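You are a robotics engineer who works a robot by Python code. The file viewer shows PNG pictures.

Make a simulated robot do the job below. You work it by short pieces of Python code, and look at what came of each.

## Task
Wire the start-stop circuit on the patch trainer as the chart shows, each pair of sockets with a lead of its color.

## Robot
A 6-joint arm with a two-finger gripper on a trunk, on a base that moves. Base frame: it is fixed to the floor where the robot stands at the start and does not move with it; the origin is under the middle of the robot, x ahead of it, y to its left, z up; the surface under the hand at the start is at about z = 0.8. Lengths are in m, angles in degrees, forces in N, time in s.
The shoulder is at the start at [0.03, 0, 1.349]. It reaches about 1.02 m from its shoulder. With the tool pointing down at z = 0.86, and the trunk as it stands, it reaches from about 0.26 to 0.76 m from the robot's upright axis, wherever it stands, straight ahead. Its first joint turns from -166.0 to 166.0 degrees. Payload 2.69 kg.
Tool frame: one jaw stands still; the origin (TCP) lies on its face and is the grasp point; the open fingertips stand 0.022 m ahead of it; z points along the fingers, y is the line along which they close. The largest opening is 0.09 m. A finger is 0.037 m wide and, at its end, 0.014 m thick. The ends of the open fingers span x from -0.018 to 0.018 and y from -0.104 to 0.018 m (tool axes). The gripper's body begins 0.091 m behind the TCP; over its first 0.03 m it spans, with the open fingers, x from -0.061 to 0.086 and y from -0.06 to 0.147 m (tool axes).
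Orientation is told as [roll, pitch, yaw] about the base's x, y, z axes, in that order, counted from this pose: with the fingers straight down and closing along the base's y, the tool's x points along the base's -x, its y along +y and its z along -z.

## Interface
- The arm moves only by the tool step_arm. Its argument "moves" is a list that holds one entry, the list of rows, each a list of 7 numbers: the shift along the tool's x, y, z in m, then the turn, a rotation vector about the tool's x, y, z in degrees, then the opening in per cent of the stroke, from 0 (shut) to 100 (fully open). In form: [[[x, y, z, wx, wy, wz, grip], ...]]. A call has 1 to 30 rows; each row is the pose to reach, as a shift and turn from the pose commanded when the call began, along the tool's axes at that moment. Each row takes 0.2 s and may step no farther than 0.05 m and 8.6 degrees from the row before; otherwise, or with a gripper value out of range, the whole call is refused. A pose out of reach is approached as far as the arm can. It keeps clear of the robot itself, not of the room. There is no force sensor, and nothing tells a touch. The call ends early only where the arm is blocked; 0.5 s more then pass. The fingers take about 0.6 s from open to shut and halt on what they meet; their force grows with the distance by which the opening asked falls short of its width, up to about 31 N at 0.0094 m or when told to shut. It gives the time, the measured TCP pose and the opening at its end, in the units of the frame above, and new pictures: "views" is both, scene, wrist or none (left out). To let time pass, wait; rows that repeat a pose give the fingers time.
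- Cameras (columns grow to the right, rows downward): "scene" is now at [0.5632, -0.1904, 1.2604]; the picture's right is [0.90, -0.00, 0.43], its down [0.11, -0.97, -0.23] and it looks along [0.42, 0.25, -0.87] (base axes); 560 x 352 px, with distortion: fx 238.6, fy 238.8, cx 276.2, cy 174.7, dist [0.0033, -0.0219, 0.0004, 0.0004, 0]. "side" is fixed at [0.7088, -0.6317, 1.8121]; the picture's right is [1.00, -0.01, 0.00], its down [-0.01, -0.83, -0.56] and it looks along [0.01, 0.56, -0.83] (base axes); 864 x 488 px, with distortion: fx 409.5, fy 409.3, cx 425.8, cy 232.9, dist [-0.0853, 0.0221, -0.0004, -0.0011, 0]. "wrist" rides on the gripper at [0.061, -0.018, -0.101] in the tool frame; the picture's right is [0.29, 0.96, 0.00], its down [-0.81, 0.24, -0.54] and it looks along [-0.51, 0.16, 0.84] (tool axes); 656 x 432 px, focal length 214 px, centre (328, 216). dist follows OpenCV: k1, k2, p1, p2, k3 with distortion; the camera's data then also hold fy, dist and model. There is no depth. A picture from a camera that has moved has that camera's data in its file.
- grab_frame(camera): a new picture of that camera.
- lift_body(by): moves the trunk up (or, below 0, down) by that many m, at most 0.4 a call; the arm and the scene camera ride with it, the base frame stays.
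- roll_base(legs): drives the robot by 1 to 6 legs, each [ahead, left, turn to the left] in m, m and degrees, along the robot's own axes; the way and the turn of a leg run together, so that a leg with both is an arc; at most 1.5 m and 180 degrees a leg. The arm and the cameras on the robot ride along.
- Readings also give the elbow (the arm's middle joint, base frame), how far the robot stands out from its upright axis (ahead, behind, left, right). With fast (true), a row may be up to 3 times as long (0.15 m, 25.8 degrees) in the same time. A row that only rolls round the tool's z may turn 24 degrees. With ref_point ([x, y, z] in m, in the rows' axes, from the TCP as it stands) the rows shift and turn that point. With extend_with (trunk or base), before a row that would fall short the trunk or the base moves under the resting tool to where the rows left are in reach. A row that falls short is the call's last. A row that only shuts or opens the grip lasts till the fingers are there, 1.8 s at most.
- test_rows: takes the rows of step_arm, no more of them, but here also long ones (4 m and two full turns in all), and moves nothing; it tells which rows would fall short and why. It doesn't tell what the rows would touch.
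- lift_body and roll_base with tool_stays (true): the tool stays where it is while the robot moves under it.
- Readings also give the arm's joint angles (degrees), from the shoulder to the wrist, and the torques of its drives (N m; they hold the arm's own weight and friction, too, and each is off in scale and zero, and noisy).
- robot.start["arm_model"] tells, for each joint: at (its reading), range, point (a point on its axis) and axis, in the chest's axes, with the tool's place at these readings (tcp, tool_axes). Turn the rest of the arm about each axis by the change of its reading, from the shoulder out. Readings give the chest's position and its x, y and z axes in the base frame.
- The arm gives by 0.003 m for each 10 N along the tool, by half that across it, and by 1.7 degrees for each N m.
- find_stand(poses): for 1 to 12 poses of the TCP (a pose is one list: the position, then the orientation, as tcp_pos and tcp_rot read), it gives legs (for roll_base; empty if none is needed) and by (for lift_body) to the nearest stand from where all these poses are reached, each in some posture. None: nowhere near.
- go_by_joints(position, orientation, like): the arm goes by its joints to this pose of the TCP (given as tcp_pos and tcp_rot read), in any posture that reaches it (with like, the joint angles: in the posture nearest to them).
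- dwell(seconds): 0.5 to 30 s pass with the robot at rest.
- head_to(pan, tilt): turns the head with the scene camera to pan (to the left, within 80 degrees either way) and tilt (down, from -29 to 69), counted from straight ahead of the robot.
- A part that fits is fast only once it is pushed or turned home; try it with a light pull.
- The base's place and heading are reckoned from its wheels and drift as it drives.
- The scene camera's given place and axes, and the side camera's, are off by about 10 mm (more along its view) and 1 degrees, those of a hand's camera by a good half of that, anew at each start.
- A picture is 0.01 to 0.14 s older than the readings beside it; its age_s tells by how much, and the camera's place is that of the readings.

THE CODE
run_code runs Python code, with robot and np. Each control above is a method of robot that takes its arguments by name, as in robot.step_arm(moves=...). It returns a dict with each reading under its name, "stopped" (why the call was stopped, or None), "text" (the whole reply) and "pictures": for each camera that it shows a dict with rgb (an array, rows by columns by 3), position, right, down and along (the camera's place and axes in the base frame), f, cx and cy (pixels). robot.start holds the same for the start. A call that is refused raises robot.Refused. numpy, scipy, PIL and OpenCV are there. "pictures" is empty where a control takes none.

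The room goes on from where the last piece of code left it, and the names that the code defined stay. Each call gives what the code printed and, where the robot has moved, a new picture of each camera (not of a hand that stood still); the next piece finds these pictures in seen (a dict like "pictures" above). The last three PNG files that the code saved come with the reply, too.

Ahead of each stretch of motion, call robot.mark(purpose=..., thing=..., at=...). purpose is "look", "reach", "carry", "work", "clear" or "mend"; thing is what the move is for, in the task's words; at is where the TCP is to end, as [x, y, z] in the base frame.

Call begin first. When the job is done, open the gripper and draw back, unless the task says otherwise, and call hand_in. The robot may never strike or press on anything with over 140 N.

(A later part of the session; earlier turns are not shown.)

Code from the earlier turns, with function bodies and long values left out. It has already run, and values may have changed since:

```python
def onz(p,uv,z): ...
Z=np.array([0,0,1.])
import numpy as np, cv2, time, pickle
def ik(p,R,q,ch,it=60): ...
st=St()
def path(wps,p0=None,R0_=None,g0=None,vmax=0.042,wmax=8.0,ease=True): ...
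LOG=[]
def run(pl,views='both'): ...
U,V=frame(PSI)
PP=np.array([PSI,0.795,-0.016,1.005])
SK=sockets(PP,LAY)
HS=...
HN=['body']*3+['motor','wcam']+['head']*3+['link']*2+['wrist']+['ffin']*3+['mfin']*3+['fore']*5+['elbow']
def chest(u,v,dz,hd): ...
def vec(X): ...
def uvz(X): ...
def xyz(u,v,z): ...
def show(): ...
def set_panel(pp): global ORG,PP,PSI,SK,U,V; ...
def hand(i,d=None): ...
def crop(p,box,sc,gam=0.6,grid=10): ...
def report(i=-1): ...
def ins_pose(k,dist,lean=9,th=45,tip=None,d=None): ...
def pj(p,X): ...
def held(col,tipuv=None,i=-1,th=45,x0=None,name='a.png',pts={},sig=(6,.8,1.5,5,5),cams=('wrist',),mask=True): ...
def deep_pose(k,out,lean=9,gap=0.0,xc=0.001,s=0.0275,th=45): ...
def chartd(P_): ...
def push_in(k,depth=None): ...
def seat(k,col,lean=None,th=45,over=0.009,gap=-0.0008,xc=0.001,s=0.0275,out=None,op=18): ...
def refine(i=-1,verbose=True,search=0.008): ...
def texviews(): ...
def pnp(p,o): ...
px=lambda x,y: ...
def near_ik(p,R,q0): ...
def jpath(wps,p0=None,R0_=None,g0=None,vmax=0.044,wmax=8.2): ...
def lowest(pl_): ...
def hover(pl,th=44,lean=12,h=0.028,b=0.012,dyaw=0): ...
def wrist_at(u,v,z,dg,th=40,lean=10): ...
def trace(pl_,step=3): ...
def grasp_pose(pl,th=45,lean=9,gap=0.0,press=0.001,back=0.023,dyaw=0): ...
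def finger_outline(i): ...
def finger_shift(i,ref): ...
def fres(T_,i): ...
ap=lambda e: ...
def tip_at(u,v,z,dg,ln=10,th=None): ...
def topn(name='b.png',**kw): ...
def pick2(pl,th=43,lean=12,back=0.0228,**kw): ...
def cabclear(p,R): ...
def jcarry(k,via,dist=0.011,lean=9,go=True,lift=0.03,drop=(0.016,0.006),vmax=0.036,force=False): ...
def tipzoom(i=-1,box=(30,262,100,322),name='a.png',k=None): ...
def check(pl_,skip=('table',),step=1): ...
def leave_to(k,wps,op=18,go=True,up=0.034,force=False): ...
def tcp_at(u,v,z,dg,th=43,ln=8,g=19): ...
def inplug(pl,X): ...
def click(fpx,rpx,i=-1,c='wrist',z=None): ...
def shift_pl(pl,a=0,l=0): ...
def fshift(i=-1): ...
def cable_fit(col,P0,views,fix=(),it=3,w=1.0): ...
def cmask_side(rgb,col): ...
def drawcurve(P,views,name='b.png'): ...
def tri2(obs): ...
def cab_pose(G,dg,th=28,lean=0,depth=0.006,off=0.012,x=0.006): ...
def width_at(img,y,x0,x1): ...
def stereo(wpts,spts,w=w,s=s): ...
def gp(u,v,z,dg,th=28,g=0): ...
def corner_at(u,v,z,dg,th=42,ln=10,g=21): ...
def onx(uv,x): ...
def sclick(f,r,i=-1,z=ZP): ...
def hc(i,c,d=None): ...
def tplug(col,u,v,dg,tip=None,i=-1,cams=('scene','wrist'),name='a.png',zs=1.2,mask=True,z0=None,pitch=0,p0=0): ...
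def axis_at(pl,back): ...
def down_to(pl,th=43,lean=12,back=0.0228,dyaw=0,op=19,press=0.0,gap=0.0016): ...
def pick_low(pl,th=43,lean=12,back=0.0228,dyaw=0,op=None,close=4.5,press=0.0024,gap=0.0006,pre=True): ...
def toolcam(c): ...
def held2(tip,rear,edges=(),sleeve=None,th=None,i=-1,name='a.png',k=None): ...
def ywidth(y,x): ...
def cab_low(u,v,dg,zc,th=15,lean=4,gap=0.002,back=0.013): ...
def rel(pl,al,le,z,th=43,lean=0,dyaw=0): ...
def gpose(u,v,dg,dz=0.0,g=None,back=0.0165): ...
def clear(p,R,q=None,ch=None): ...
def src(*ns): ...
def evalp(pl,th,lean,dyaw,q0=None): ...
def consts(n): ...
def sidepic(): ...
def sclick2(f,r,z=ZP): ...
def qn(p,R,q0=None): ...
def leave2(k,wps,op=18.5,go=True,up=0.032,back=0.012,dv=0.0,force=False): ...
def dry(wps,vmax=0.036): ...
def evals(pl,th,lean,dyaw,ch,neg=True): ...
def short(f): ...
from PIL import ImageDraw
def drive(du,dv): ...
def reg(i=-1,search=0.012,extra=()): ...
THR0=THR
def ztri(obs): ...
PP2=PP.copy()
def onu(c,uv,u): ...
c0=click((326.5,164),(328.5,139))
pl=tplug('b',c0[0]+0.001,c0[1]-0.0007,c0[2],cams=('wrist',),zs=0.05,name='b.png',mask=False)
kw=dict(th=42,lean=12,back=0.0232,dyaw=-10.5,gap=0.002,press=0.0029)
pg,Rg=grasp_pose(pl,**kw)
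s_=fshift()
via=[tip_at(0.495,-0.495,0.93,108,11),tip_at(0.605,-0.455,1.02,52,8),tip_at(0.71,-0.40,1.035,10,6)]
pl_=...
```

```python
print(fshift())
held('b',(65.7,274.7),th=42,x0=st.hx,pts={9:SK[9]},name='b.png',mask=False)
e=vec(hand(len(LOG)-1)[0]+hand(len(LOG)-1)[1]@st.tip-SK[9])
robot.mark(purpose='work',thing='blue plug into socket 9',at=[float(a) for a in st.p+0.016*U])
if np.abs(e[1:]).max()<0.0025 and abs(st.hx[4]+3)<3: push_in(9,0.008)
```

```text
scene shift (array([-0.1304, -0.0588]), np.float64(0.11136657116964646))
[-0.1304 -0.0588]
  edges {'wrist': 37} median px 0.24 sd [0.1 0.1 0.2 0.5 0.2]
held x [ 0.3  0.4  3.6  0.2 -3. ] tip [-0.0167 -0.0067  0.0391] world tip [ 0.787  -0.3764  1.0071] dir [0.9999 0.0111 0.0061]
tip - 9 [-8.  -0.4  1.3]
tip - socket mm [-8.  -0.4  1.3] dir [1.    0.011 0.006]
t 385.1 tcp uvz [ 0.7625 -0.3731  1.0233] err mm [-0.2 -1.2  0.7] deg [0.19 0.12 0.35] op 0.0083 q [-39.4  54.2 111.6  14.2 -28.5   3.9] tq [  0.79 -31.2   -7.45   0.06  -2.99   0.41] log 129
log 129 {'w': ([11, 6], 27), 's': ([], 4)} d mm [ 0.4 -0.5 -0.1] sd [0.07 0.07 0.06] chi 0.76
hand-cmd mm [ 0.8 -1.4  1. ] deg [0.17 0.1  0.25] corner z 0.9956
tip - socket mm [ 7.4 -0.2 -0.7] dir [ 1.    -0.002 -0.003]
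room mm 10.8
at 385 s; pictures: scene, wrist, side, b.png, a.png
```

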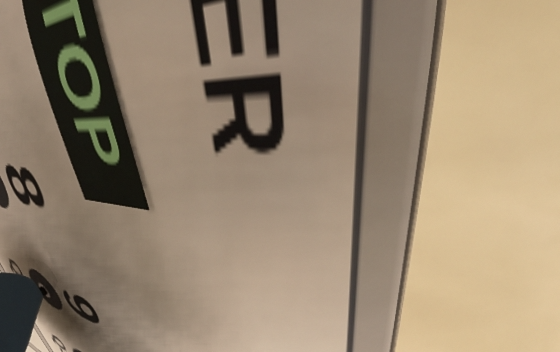

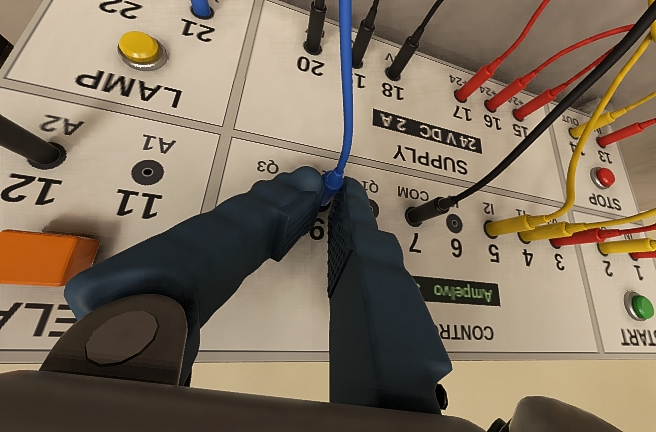

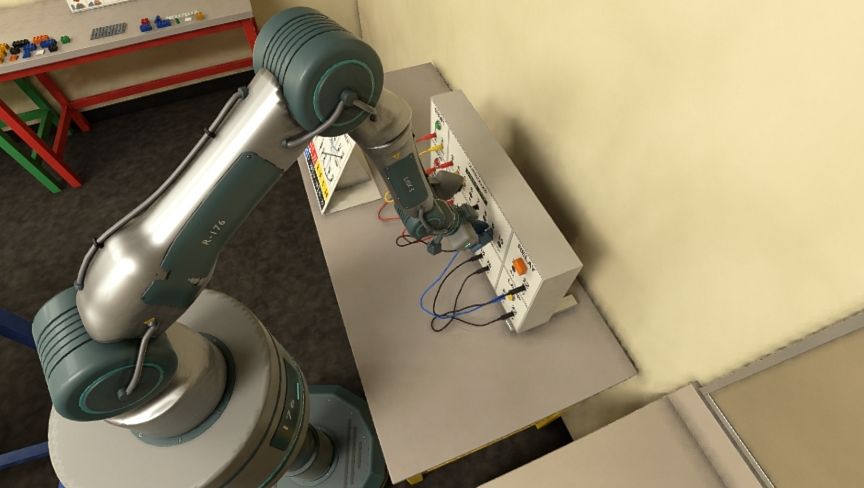

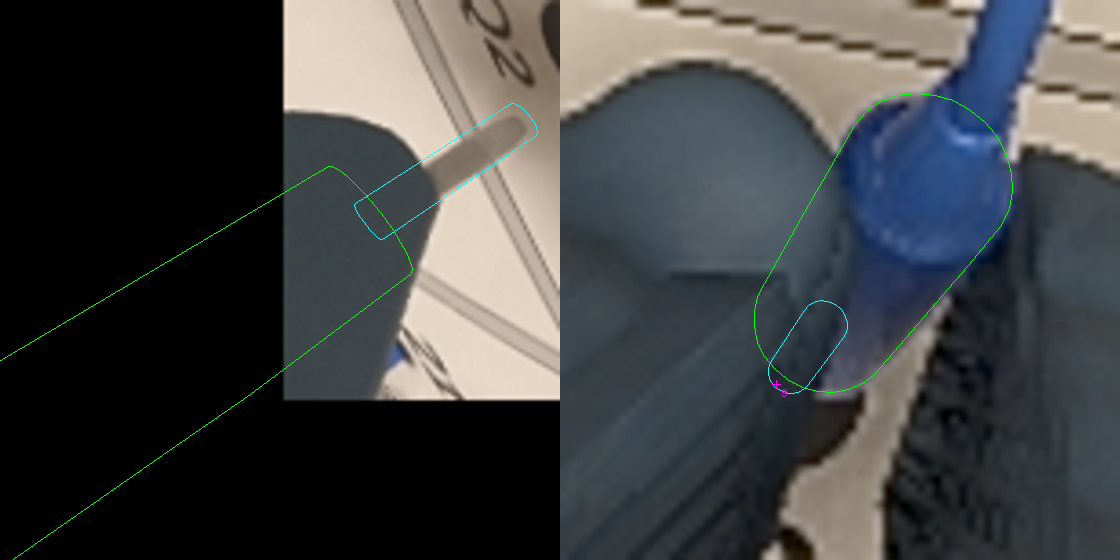

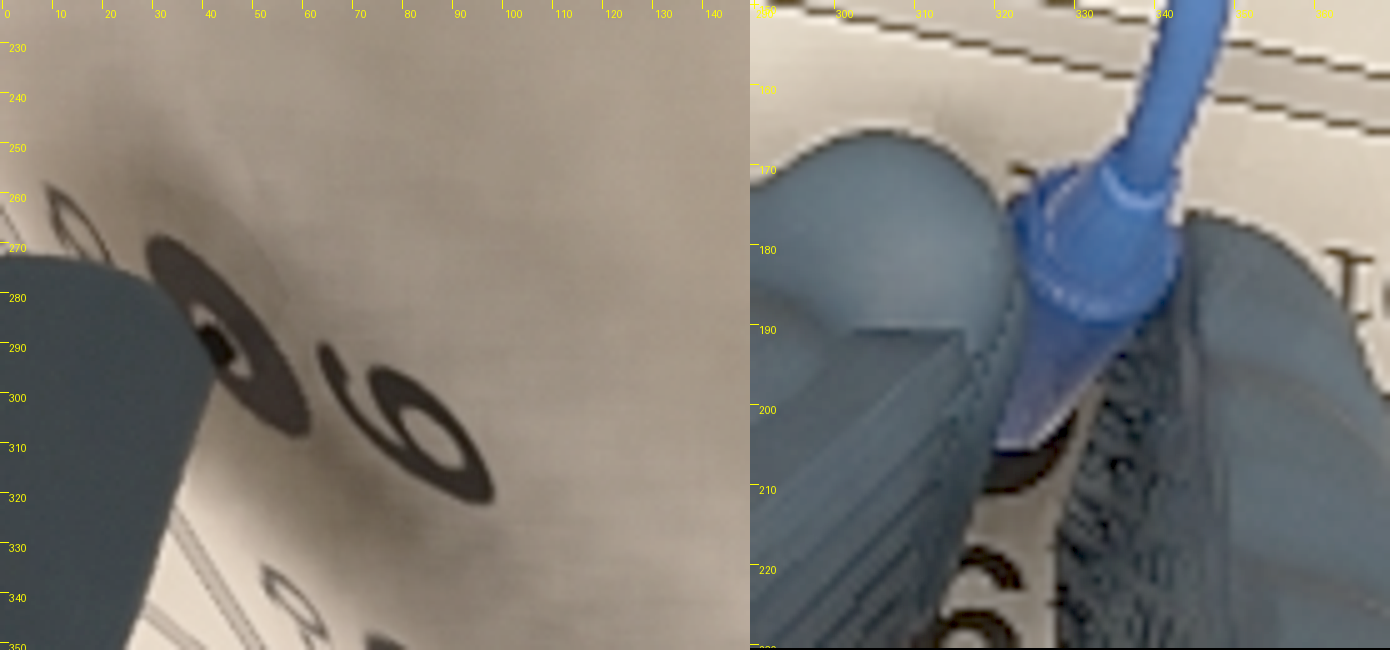

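```python
robot.mark(purpose='work',thing='press the blue plug home in socket 9',at=[float(a) for a in deep_pose(9,0,lean=6)[0]])
seat(9,'b',lean=6,th=45,op=18.5)
```

```text
tip - socket mm [ 7.4 -0.2 -0.7] dir [ 1.    -0.002 -0.003]
rows 13 clear (0.025, 'trainer', 'ffin') joint margin 34.2 max step 3.1 min|q5| 29.0 end q [-41.  57. 112.  19. -35.   3.]
t 389.0 tcp uvz [ 0.7613 -0.3712  1.0114] err mm [ 3.3 -0.4  0.3] deg [ 0.04 -0.05  0.67] op 0.0101 q [-41.   56.4 111.9  18.9 -34.3   3.2] tq [  2.24 -28.69  -5.32   0.92  -2.37   0.54] log 130
log 130 {'w': ([11, 6], 27), 's': ([], 3)} d mm [ 0.7 -0.6  0.1] sd [0.07 0.08 0.06] chi 0.77
hand-cmd mm [ 4.1 -0.5  1. ] deg [ 0.06 -0.01  0.67] corner z 0.9842
  edges {'scene': 25, 'wrist': 21} median px 0.15 sd [0.1 0.4 0.4 0.1 0.1]
socket 9 gap mm 0.3 pitch,yaw [ 0.2 -2.8] off [-0.3 -0.7]
at 389 s; pictures: scene, wrist, side, a.png
```

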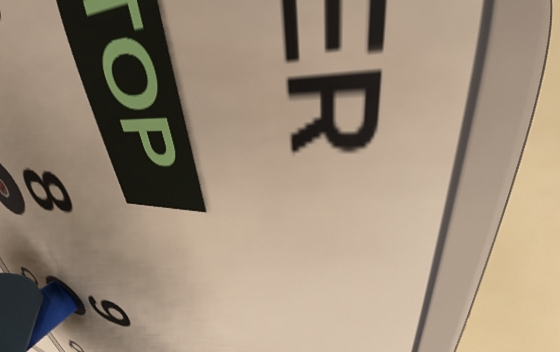

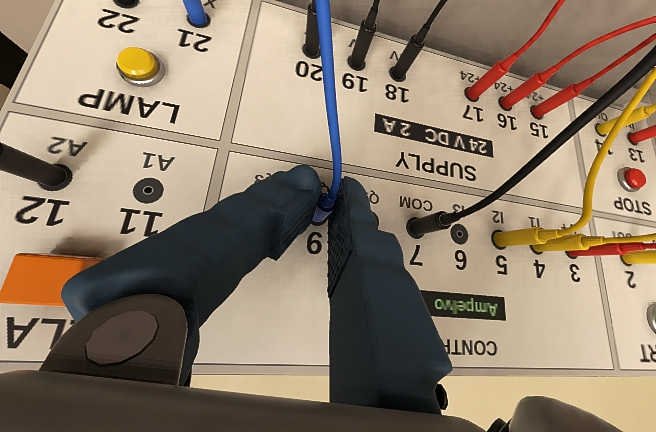

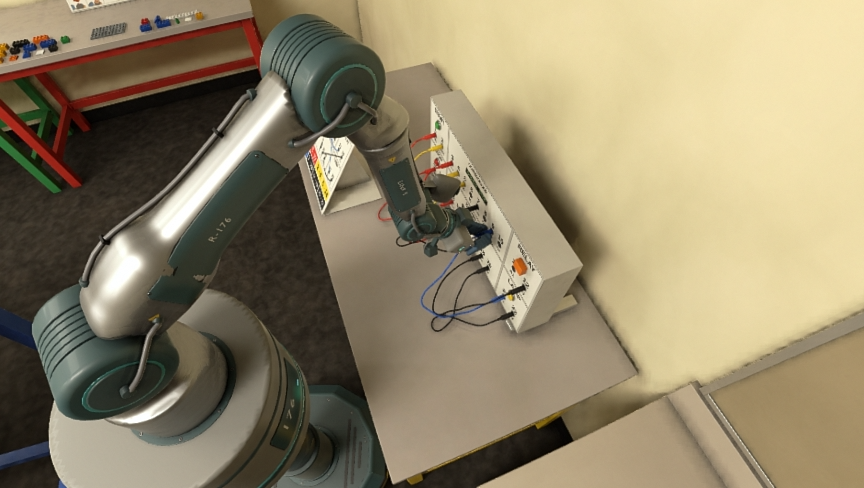

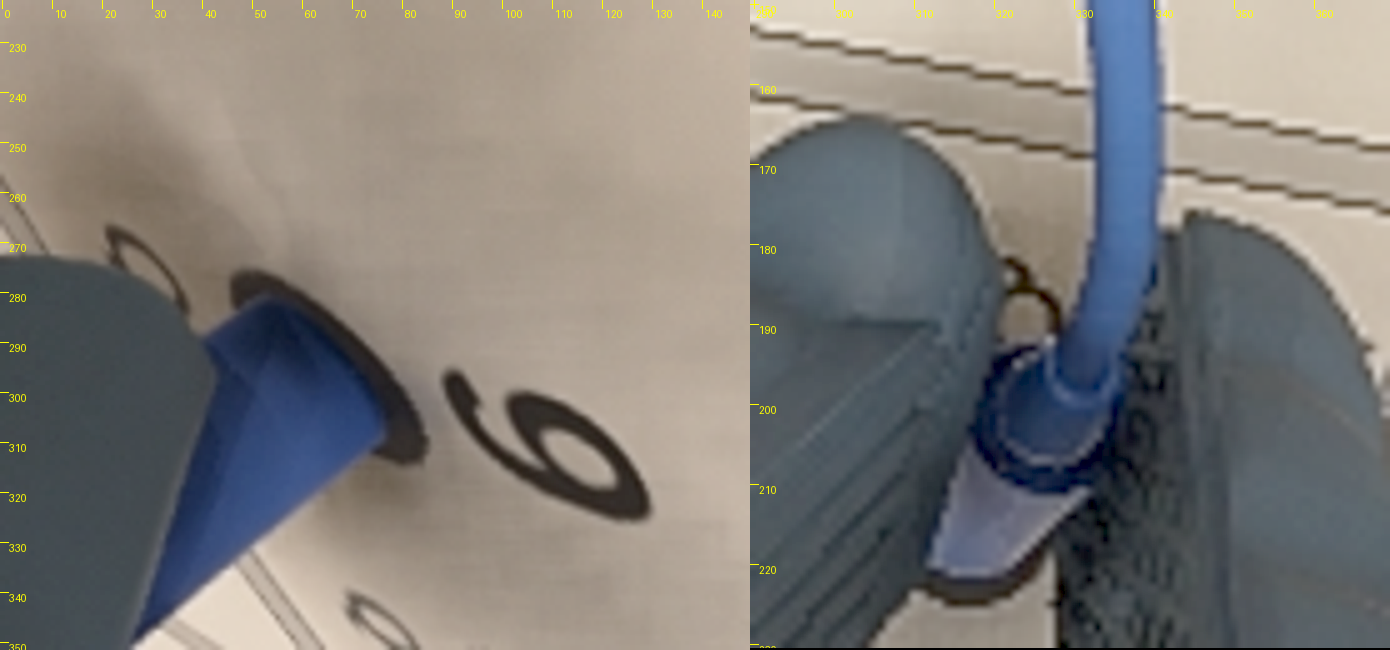

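```python
sd=sidepic();crop(sd,(345,90,405,150),12,0.7,5).save('a.png')
b2i=(0.671,0.244,-90);b2o=(0.710,0.243,-90)
for su,sv in ((0.22,0.05),(0.22,0.12),(0.2,0.2),(0.16,0.25)):
    for P in (b2i,b2o):
        print(su,sv,P[0],[evals(P,41,12,dy,chest(su,sv,0,0)) for dy in (-4,-12)])
```

```text
0.22 0.05 0.671 [[([-64, 84, 79, 136, -53, 1], (-0.004, 'chart', 'mfin'))], [([-63, 85, 75, 143, -57, 0], (0.004, 'chart', 'mfin'))]]
0.22 0.05 0.71 [[([-62, 86, 72, 136, -56, -4], (0.02, 'table', 'mfin'))], [([-60, 88, 68, 143, -60, -4], (0.02, 'table', 'mfin'))]]
0.22 0.12 0.671 [[([-59, 82, 89, 127, -47, 7], (-0.004, 'chart', 'mfin'))], [([-57, 83, 85, 135, -50, 5], (0.004, 'chart', 'mfin'))]]
0.22 0.12 0.71 [[([-56, 84, 82, 128, -50, 1], (0.02, 'table', 'mfin'))], [([-55, 85, 78, 135, -53, 0], (0.02, 'table', 'mfin'))]]
0.2 0.2 0.671 [[([-50, 81, 94, 115, -44, 11], (-0.004, 'chart', 'mfin'))], [([-48, 82, 90, 124, -46, 8], (0.004, 'chart', 'mfin'))]]
0.2 0.2 0.71 [[([-47, 82, 87, 117, -46, 4], (0.02, 'table', 'mfin'))], [([-46, 83, 83, 126, -49, 1], (0.02, 'table', 'mfin'))]]
0.16 0.25 0.671 [[([-42, 82, 91, 110, -44, 8], (-0.004, 'chart', 'mfin'))], [([-41, 83, 87, 120, -47, 4], (0.004, 'chart', 'mfin'))]]
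0.16 0.25 0.71 [[([-40, 83, 84, 114, -46, 0], (0.02, 'table', 'mfin'))], [([-40, 84, 79, 123, -49, -3], (0.02, 'table', 'mfin'))]]
at 389 s; pictures: a.png
```

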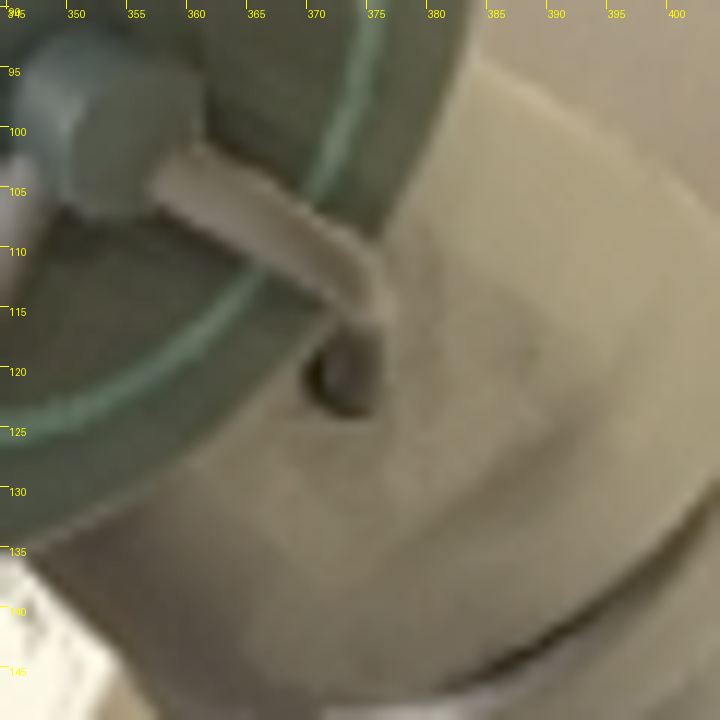

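```python
PP3=PP.copy();set_panel(PP2)
w=hc(113,'wrist');c=hc(113,'scene')
crop(w,(280,150,656,420),3,0.5,20).save('a.png');crop(c,(80,0,380,230),4,0.6,20).save('b.png')
print('plate edge wrist',[uvz(onz(w,p_,0.803)).round(3).tolist() for p_ in ((420,207),(540,182),(650,158),(302,232))])
print('plate edge scene',[uvz(onz(c,p_,0.803)).round(3).tolist() for p_ in ((160,0),(272,124))],'rib foot',uvz(onz(c,(236,70),0.803)).round(3),uvz(onz(w,(545,185),0.803)).round(3))
set_panel(PP3)
for dy,ln in ((-12,12),(-17,12),(-17,14)):
    p,R=grasp_pose(b2i,th=41,lean=ln,dyaw=dy,gap=0.003);W=uvz(p+HS[:,:3]@R.T)
    print(dy,ln,[(HN[j],W[j].round(3).tolist(),round(float(chartd(W[j:j+1])[0]-HS[j,3]),3)) for j in (0,14,15,16)])
```

```text
plate edge wrist [[0.613, 0.189, 0.803], [0.612, 0.07, 0.803], [0.614, 0.001, 0.803], [0.612, 0.398, 0.803]]
plate edge scene [[0.621, 0.237, 0.803], [0.624, 0.392, 0.803]] rib foot [0.61  0.317 0.803] [0.597 0.064 0.803]
-12 12 [('body', [0.643, 0.351, 0.906], 0.014), ('mfin', [0.624, 0.331, 0.876], 0.007), ('mfin', [0.632, 0.313, 0.859], 0.011), ('mfin', [0.639, 0.295, 0.842], 0.015)]
-17 12 [('body', [0.65, 0.353, 0.906], 0.021), ('mfin', [0.63, 0.335, 0.876], 0.013), ('mfin', [0.636, 0.316, 0.859], 0.015), ('mfin', [0.642, 0.297, 0.842], 0.018)]
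-17 14 [('body', [0.647, 0.354, 0.904], 0.017), ('mfin', [0.628, 0.336, 0.873], 0.01), ('mfin', [0.634, 0.317, 0.857], 0.013), ('mfin', [0.641, 0.298, 0.84], 0.016)]
at 389 s; pictures: a.png, b.png
```

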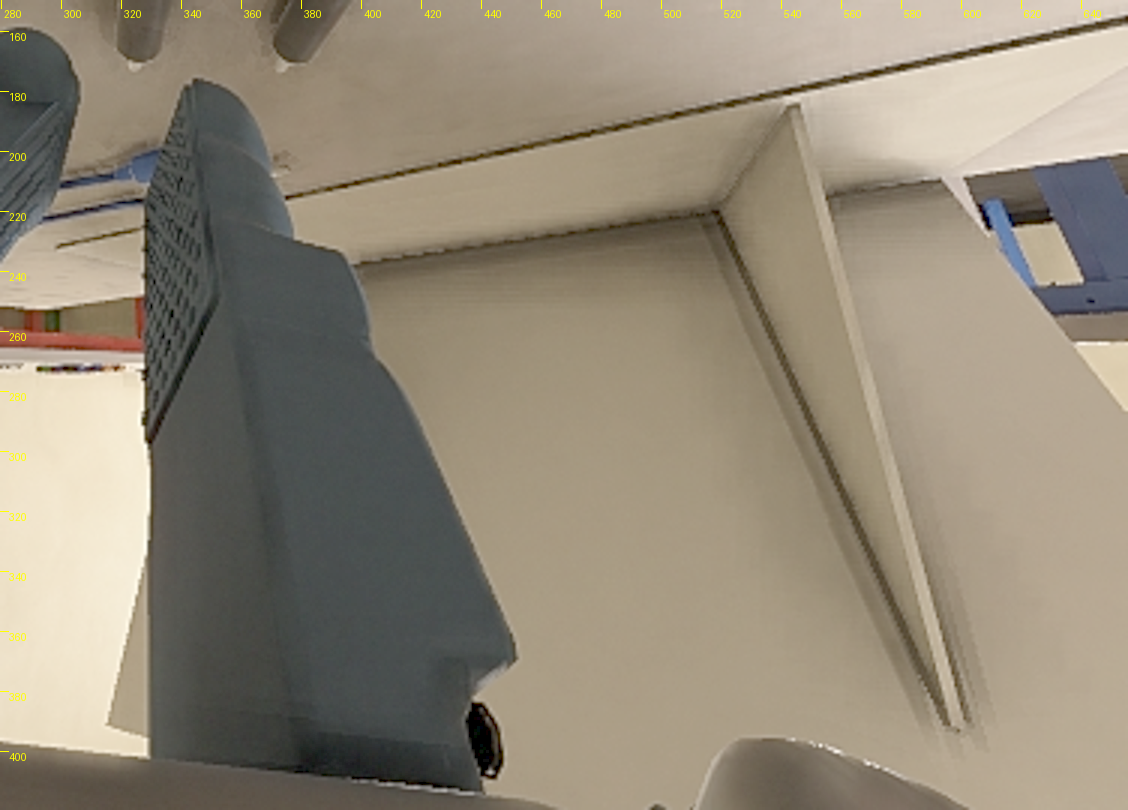

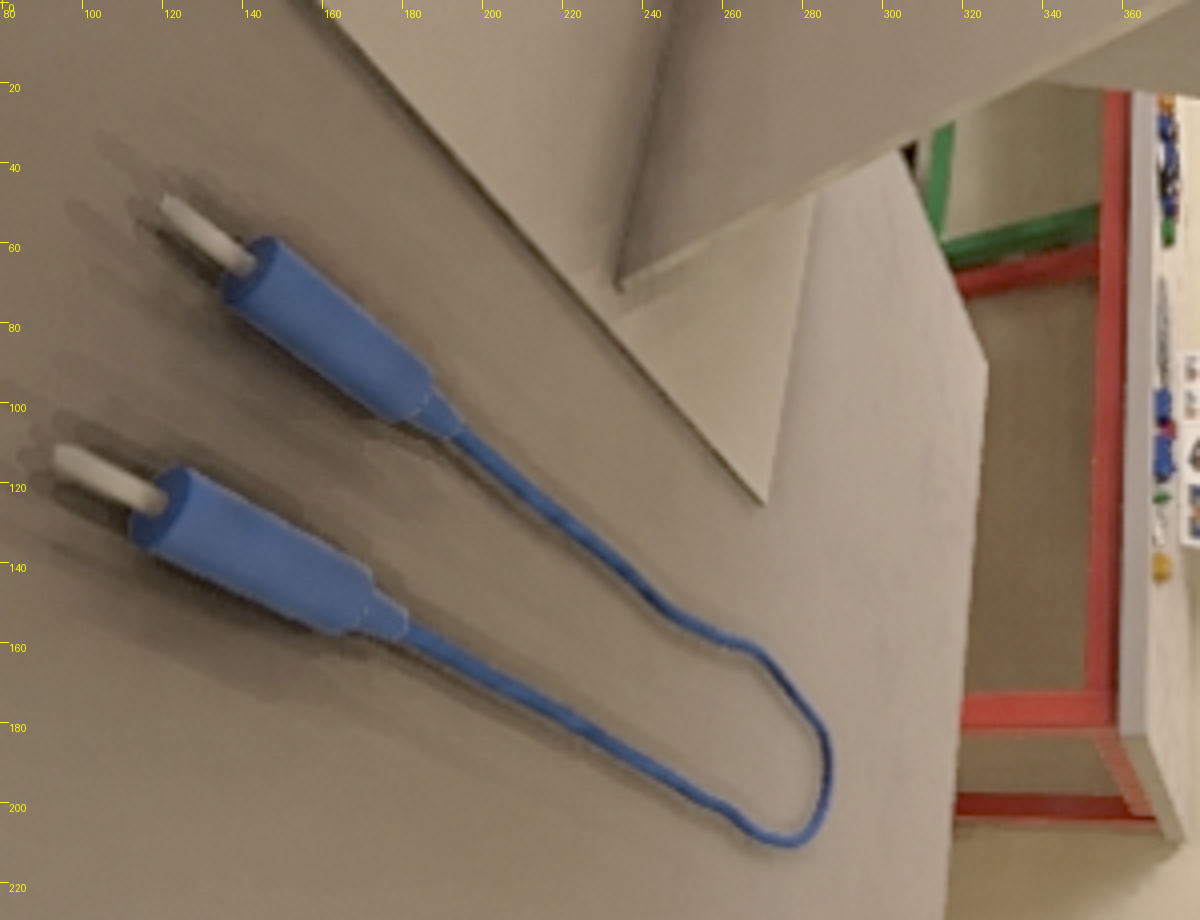

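```python
b2i=(0.668,0.245,-90)
cu,cv=uvz(st.ch[0])[:2];du,dv=0.22-cu,0.06-cv;dX=du*U+dv*V
ph,Rh=hover(b2i,th=41,lean=12,h=0.028,b=0.004,dyaw=-14)
pe=ph-dX+0.012*U;pe[2]=1.17;print(uvz(ph),uvz(pe))
wps=[tcp_at(0.675,-0.37,1.09,-14,45,8),tcp_at(0.615,-0.355,1.15,-58,43,10,21),(pe,Rh,24)]
pl_=leave2(9,wps,op=18.5,back=0.016,up=0.032,dv=0.0,go=False);trace(pl_,2)
qe=ik(pe,Rh,qn(pe,Rh,np.array([-50,40,110,100,-40,0.])),st.ch)[0]
print([clear(pe+f_*dX,Rh,qe,(st.ch[0]+f_*dX,st.ch[1])) for f_ in np.linspace(0,1,6)])
```

```text
[0.6704 0.2723 0.8549] [ 0.5858 -0.3357  1.17  ]
rows 14 clear (0.104, 'plug9', 'ffin') joint margin 15.8 max step 17.6 min|q5| 36.0 end q [-61.  44.  96. 148. -73. -12.]
lowest finger z 1.051 first rows [[0.758, -0.37, 1.011], [0.75, -0.37, 1.031], [0.72, -0.369, 1.061]]
0 [ 0.758 -0.371  1.011] [-41.  56. 112.  19. -35.   3.] (0.005, 'plug9', 'ffin')
2 [ 0.75  -0.37   1.031] [-41.  53. 115.  20. -34.   3.] (0.026, 'plug9', 'ffin')
4 [ 0.685 -0.369  1.081] [-48.  44. 126.  36. -36.   2.] (0.104, 'plug9', 'ffin')
6 [ 0.665 -0.367  1.114] [-54.  41. 126.  61. -40.  -3.] (0.126, 'trainer', 'ffin')
8 [ 0.642 -0.356  1.138] [-60.  39. 122.  89. -44. -14.] (0.149, 'trainer', 'ffin')
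10 [ 0.619 -0.354  1.149] [-62.  38. 117. 110. -48. -20.] (0.168, 'trainer', 'ffin')
12 [ 0.606 -0.356  1.155] [-62.  39. 112. 125. -54. -19.] (0.177, 'trainer', 'ffin')
14 [ 0.598 -0.35   1.162] [-62.  41. 105. 136. -63. -16.] (0.182, 'trainer', 'ffin')
16 [ 0.588 -0.339  1.169] [-61.  44.  98. 146. -71. -13.] (0.189, 'trainer', 'ffin')
17 [ 0.586 -0.336  1.17 ] [-61.  44.  96. 148. -73. -12.] (0.191, 'trainer', 'ffin')
[(0.191, 'trainer', 'ffin'), (0.133, 'chart', 'wcam'), (0.106, 'chart', 'mfin'), (0.102, 'chart', 'mfin'), (0.109, 'chart', 'mfin'), (0.119, 'chart', 'mfin')]
at 389 s; pictures: none, as the robot has not moved
```

```python
robot.mark(purpose='reach',thing='blue lead for 8-11, behind the chart',at=[float(a) for a in ph])
pl_=leave2(9,wps,op=18.5,back=0.016,up=0.032,dv=0.0,go=True)
if np.linalg.norm(st.p-pe)<0.01:
    r=drive(du,dv);STAND=4
    print(uvz(st.ch[0]),uvz(st.p),st.q)
```

```text
rows 14 clear (0.104, 'plug9', 'ffin') joint margin 15.8 max step 17.6 min|q5| 36.0 end q [-61.  44.  96. 148. -73. -12.]
lowest finger z 1.051 first rows [[0.758, -0.37, 1.011], [0.75, -0.37, 1.031], [0.72, -0.369, 1.061]]
t 394.1 tcp uvz [ 0.5861 -0.3369  1.1713] err mm [ 0.3 -1.2  1.3] deg [ 0.21 -0.07  0.25] op 0.0216 q [-61.   44.1  96.2 148.3 -73.2 -11.9] tq [ -0.8  -29.36  -7.74  -0.28  -1.86   0.38] log 131
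log 131 {'w': ([11, 10], 2), 's': ([], 0)} d mm [ 0.1 -0.5 -0.4] sd [0.53 0.37 0.49] chi 0.52
hand-cmd mm [ 0.2 -1.2  0.9] deg [ 0.21 -0.02  0.25] corner z 1.1437
[-0.1158727102426651, 0.6045927177109878, 0.0] None [0.1878, 0.125, 0.0]
[0.2243 0.0547 1.3492] [0.6898 0.2607 1.1705] [-61.   44.   96.4 148.2 -73.1 -11.9]
at 398 s; pictures: scene, wrist, side
```

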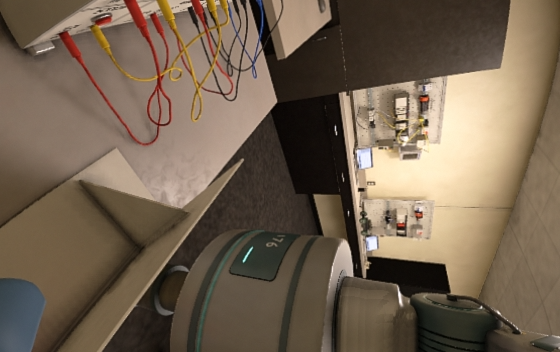

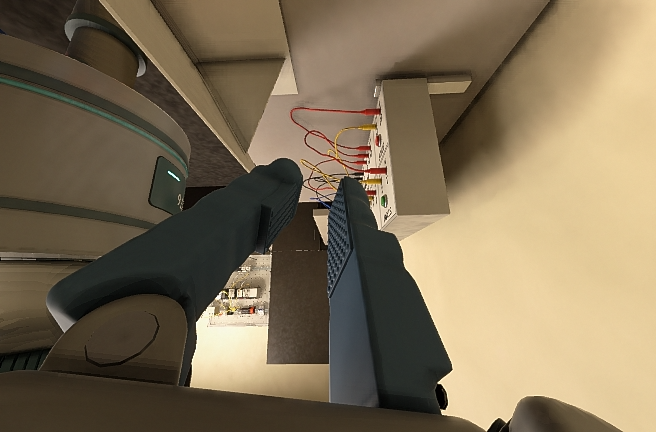

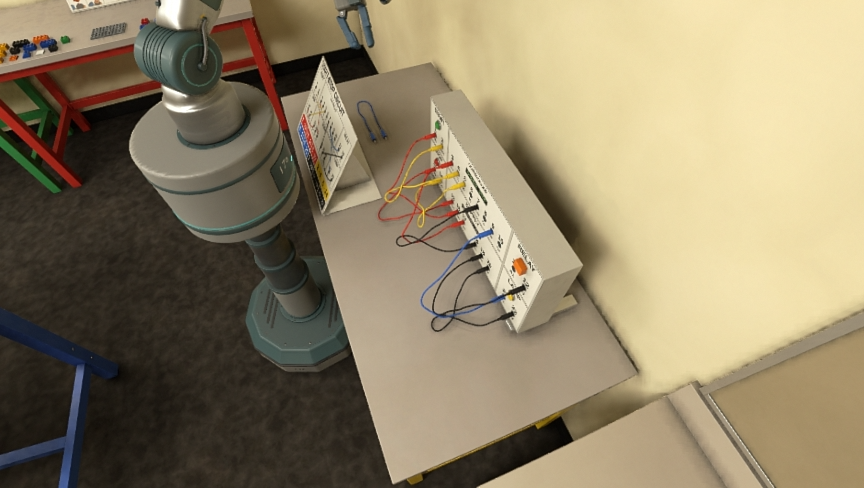

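```python
i=len(LOG)-1;LOG[i]['d']=np.zeros(6);LOG[i]['stand']=STAND
w=hc(i,'wrist');S_=4;box=(150,30,490,240)
img=crop(w,box,S_,0.8,20);dr=ImageDraw.Draw(img)
pts=[xyz(0.795,0.023,1.111),xyz(0.885,0.023,1.111),xyz(0.795,0.023,0.82),xyz(0.613,-0.02,0.803),xyz(0.613,0.15,0.803),xyz(0.597,0.064,0.803),xyz(0.578,-0.02,1.064),xyz(0.578,0.2,1.064),SK[1],SK[13],SK[2],SK[14]]
for x_,y_ in (pj(w,np.array(pts))-box[:2]+0.5)*S_: dr.ellipse((x_-4,y_-4,x_+4,y_+4),outline='cyan',width=2)
img.save('a.png')
sd=sidepic();crop(sd,(345,90,405,150),12,0.7,5).save('b.png')
```

```text
at 398 s; pictures: a.png, b.png
```

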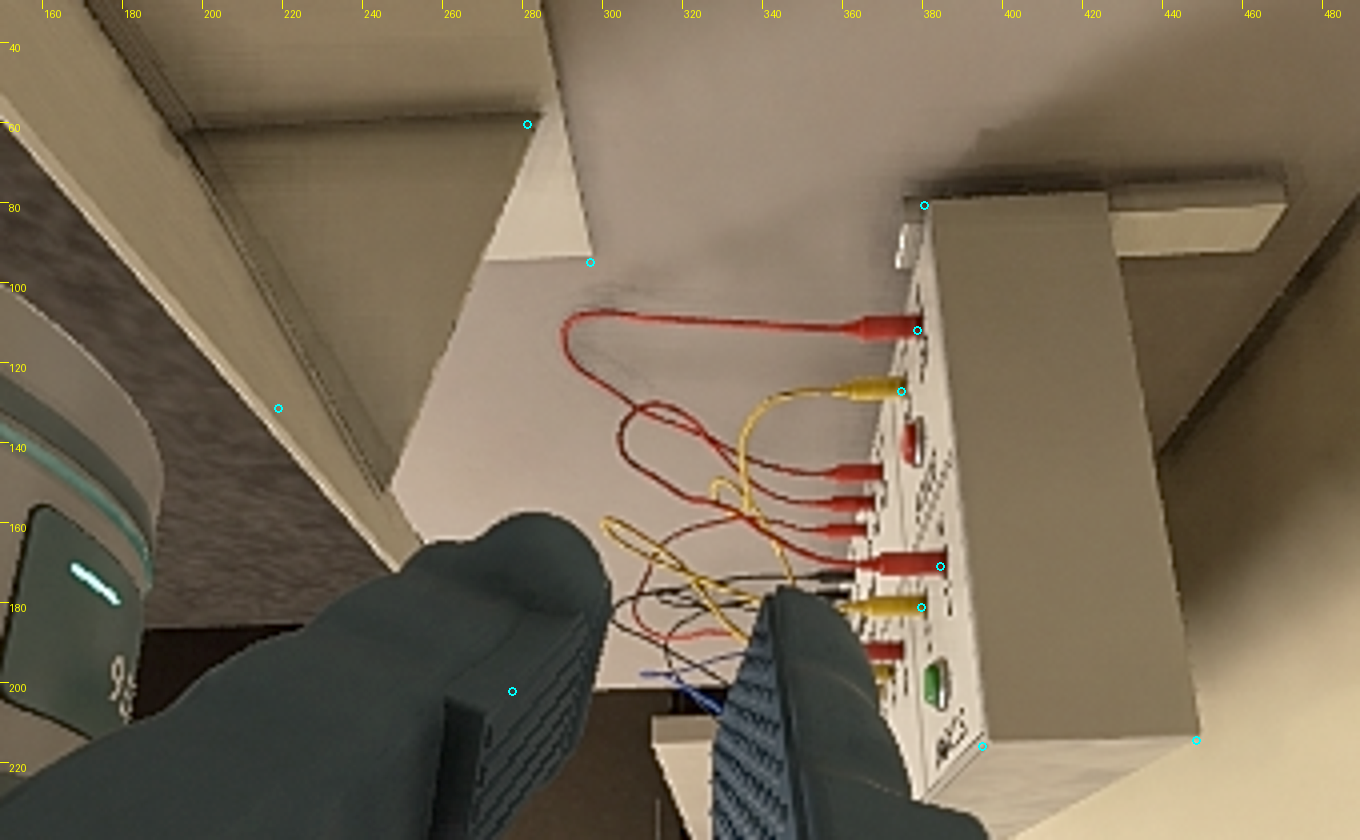

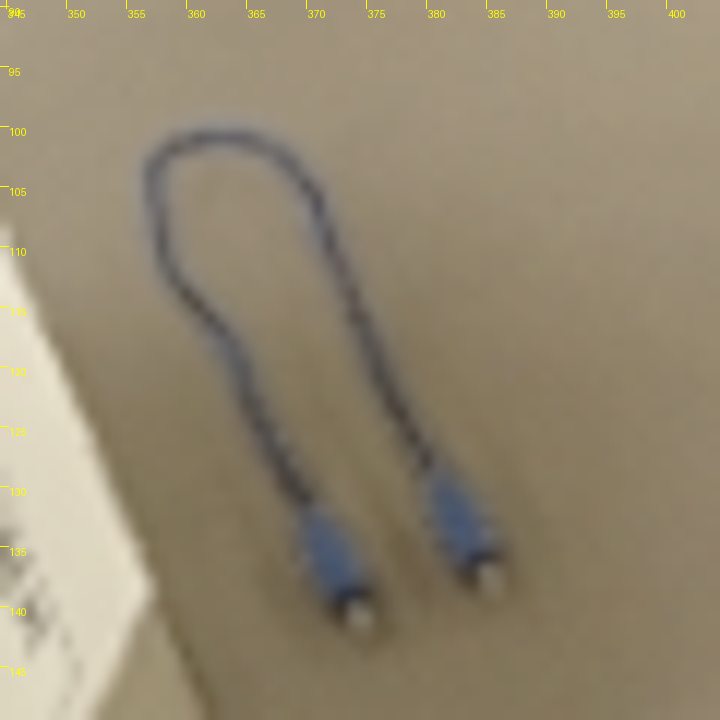

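```python
set_panel(PP+np.array([0,0.0025,0.004,0]))
sd=sidepic();b2i=sclick2((373.7,139.3),(371,133.3));b2i=(b2i[0],0.245,-90)
ph,Rh=hover(b2i,th=41,lean=12,h=0.028,b=0.004,dyaw=-14)
wps=[(ph+0.12*Z+0.012*U,Rh,24),(ph+0.003*U,Rh,24)]
pl_=path([(p,R,g) for p,R,g in wps],vmax=0.038);check(pl_);trace(pl_,1)
robot.mark(purpose='reach',thing='blue lead for 8-11, first plug',at=[float(a) for a in ph])
THR=0.008
if check(pl_): run(pl_);show()
THR=THR0
```

```text
[  0.669   0.243 -90.1  ] 0.033
rows 10 clear (0.016, 'chart', 'mfin') joint margin 16.1 max step 4.6 min|q5| 58.0 end q [-63.  82.  77. 145. -58.  -0.]
0 [0.687 0.259 1.152] [-61.  46.  96. 148. -71. -11.] (0.107, 'chart', 'mfin')
1 [0.687 0.263 1.116] [-61.  50.  95. 147. -69.  -9.] (0.079, 'chart', 'mfin')
2 [0.686 0.267 1.08 ] [-61.  54.  94. 147. -67.  -8.] (0.057, 'chart', 'mfin')
3 [0.685 0.27  1.044] [-62.  59.  92. 147. -65.  -6.] (0.043, 'chart', 'mfin')
4 [0.684 0.272 1.007] [-62.  63.  90. 146. -63.  -4.] (0.033, 'chart', 'mfin')
5 [0.683 0.272 0.971] [-62.  67.  87. 146. -62.  -3.] (0.034, 'chart', 'body')
6 [0.681 0.272 0.935] [-62.  72.  84. 145. -60.  -2.] (0.039, 'chart', 'mfin')
7 [0.678 0.272 0.898] [-63.  76.  81. 145. -59.  -1.] (0.029, 'chart', 'mfin')
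8 [0.675 0.272 0.869] [-63.  80.  78. 145. -59.  -0.] (0.02, 'chart', 'mfin')
9 [0.674 0.272 0.855] [-63.  82.  77. 145. -58.  -0.] (0.016, 'chart', 'mfin')
rows 10 clear (0.016, 'chart', 'mfin') joint margin 16.1 max step 4.6 min|q5| 58.0 end q [-63.  82.  77. 145. -58.  -0.]
t 401.0 tcp uvz [0.6767 0.2761 0.8543] err mm [ 2.8  3.9 -0.6] deg [ 0.18 -0.14  0.02] op 0.0216 q [-63.3  81.9  76.3 145.  -58.7  -0.2] tq [ -0.53 -32.44  -5.77  -0.14  -2.04   0.26] log 133
at 401 s; pictures: scene, wrist, side
```

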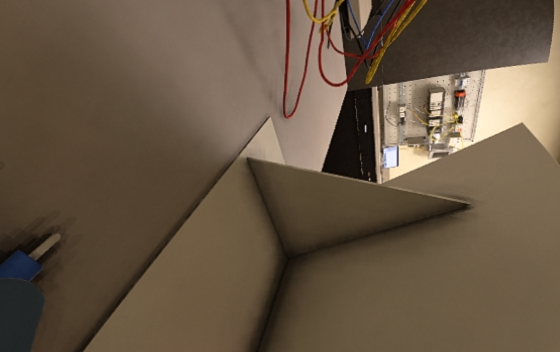

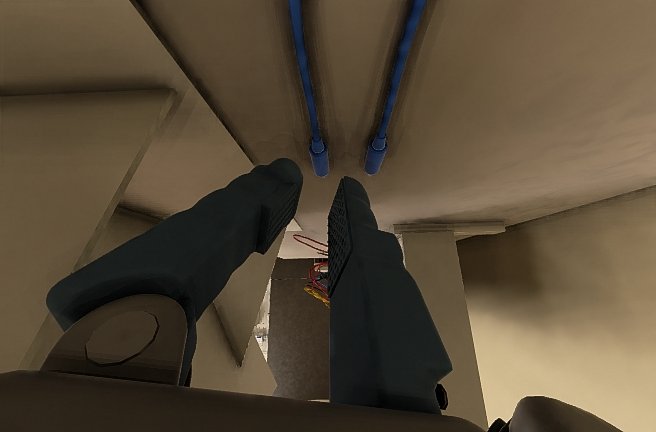

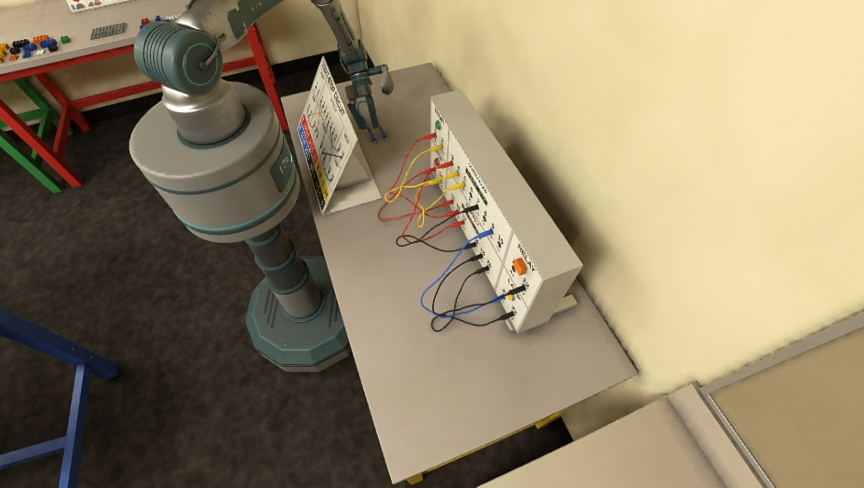

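```python
i=len(LOG)-1;LOG[i]['d']=np.zeros(6);LOG[i]['stand']=STAND
w=hc(i,'wrist');crop(w,(300,115,400,185),10,0.45,5).save('b.png')
c0=click((321.5,171),(318,147));print(c0)
pl=tplug('b',*c0,cams=('wrist',),zs=0.05,mask=False)
c1=click((371,170),(378,146));plo=tplug('b',*c1,cams=('wrist',),zs=0.05,mask=False,name=None)
print('spacing',np.hypot(pl[0]-plo[0],pl[1]-plo[1]),'rib foot',uvz(onz(w,(176,92),0.803)).round(3),'plate',uvz(onz(w,(135,0),0.803)).round(3))
s_=fshift();LOG[i]['ss']=s_
pl2=tplug('b',*pl[:3],tip=np.array((60.5,234.5)),cams=('wrist',),zs=3,mask=False,name='c.png')
for dy in (-12,-14,-16): print(dy,evals(pl,41,12,dy,st.ch))
report()
```

```text
click len 0.0345
(np.float64(0.6684748793286871), np.float64(0.23652860290432334), -89.70529257356532)
  edges {'wrist': 73} median px 0.4 sd [0.1 0.3 0.3 0.1 0. ]
plug u,v,dir,z,pitch [  0.6683   0.2393 -89.3427   0.8066  -0.0002] moved [-0.1  2.8  0.4 -0.  -0. ]
click len 0.0343
  edges {'wrist': 74} median px 0.39 sd [0.1 0.3 0.3 0.1 0.1]
plug u,v,dir,z,pitch [  0.7087   0.2399 -89.1857   0.8066  -0.0024] moved [-0.6  4.7 -0.5 -0.  -0. ]
spacing 0.040337499838580065 rib foot [0.604 0.316 0.803] plate [0.616 0.351 0.803]
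scene shift (array([2.1345, 4.7571]), np.float64(0.17117120049565748))
  edges {'wrist': 73} median px 0.4 sd [0.1 0.3 0.3 0.2 0. ]
plug u,v,dir,z,pitch [  0.6683   0.2388 -89.3532   0.8063  -0.0019] moved [-0.  -0.4 -0.  -0.3 -0. ]
-12 [([-63, 84, 77, 142, -55, 1], (0.001, 'chart', 'mfin'))]
-14 [([-63, 85, 76, 143, -56, 1], (0.003, 'chart', 'mfin'))]
-16 [([-62, 85, 75, 145, -57, 1], (0.005, 'chart', 'mfin'))]
hand-cmd mm [ 2.5  4.5 -0.1] deg [ 0.2  -0.08  0.05] corner z 0.8275
at 401 s; pictures: b.png, a.png, c.png
```

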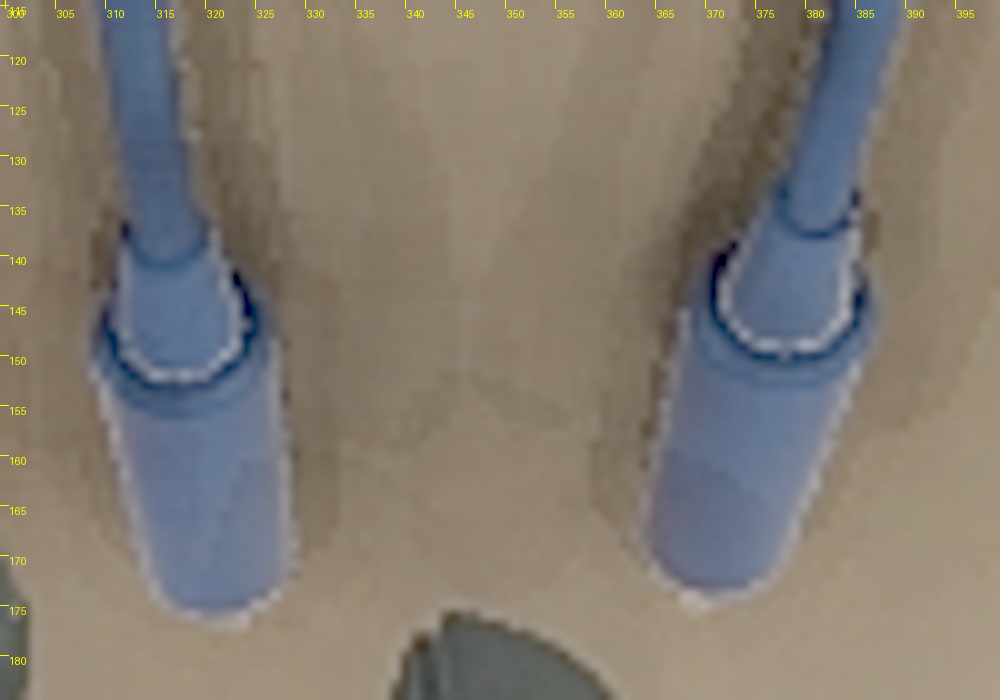

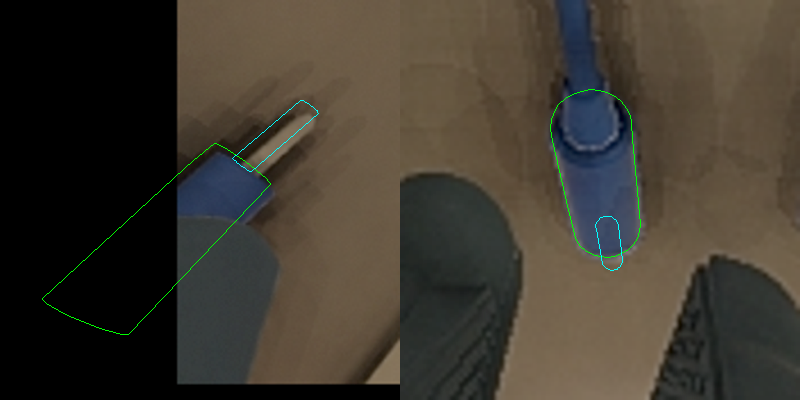

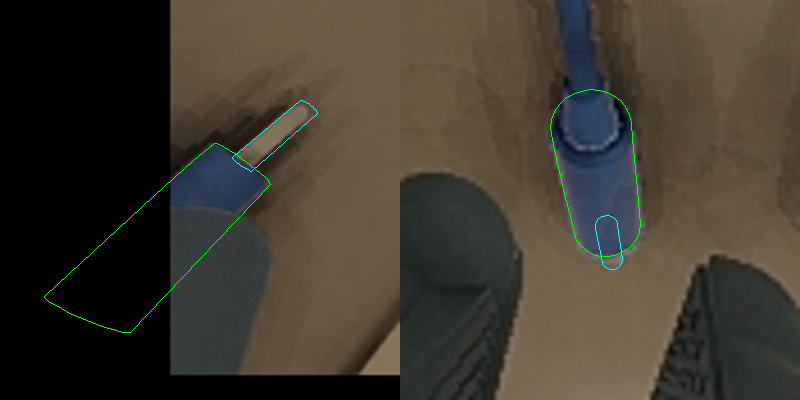

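```python
kw=dict(th=41,lean=12,back=0.0232,dyaw=-17,gap=0.003,press=0.0029)
pg,Rg=grasp_pose(pl,**kw);print(clear(pg,Rg))
robot.mark(purpose='reach',thing='blue lead for 8-11, first plug',at=[float(a) for a in pg])
pick2(pl,op=23,**kw)
```

```text
(0.009, 'chart', 'mfin')
rows 6 clear (0.007, 'chart', 'mfin') joint margin 19.0 max step 2.0 min|q5| 57.0 end q [-62.  85.  75. 145. -57.   1.]
t 402.9 tcp uvz [0.6699 0.2602 0.826 ] err mm [1.5 2.2 1. ] deg [-0.24 -0.1   0.03] op 0.0085 q [-62.2  85.6  74.2 145.2 -58.3   1.4] tq [ -0.21 -32.03  -5.2   -0.44  -1.11   0.52] log 134
log 134 {'w': ([], 0), 's': ([], 0)} d mm [0. 0. 0.] sd [0.7 0.7 0.7] chi None
hand-cmd mm [1.4 3.3 1.2] deg [-0.22 -0.1   0.17] corner z 0.799
at 403 s; pictures: scene, wrist, side, a.png
```

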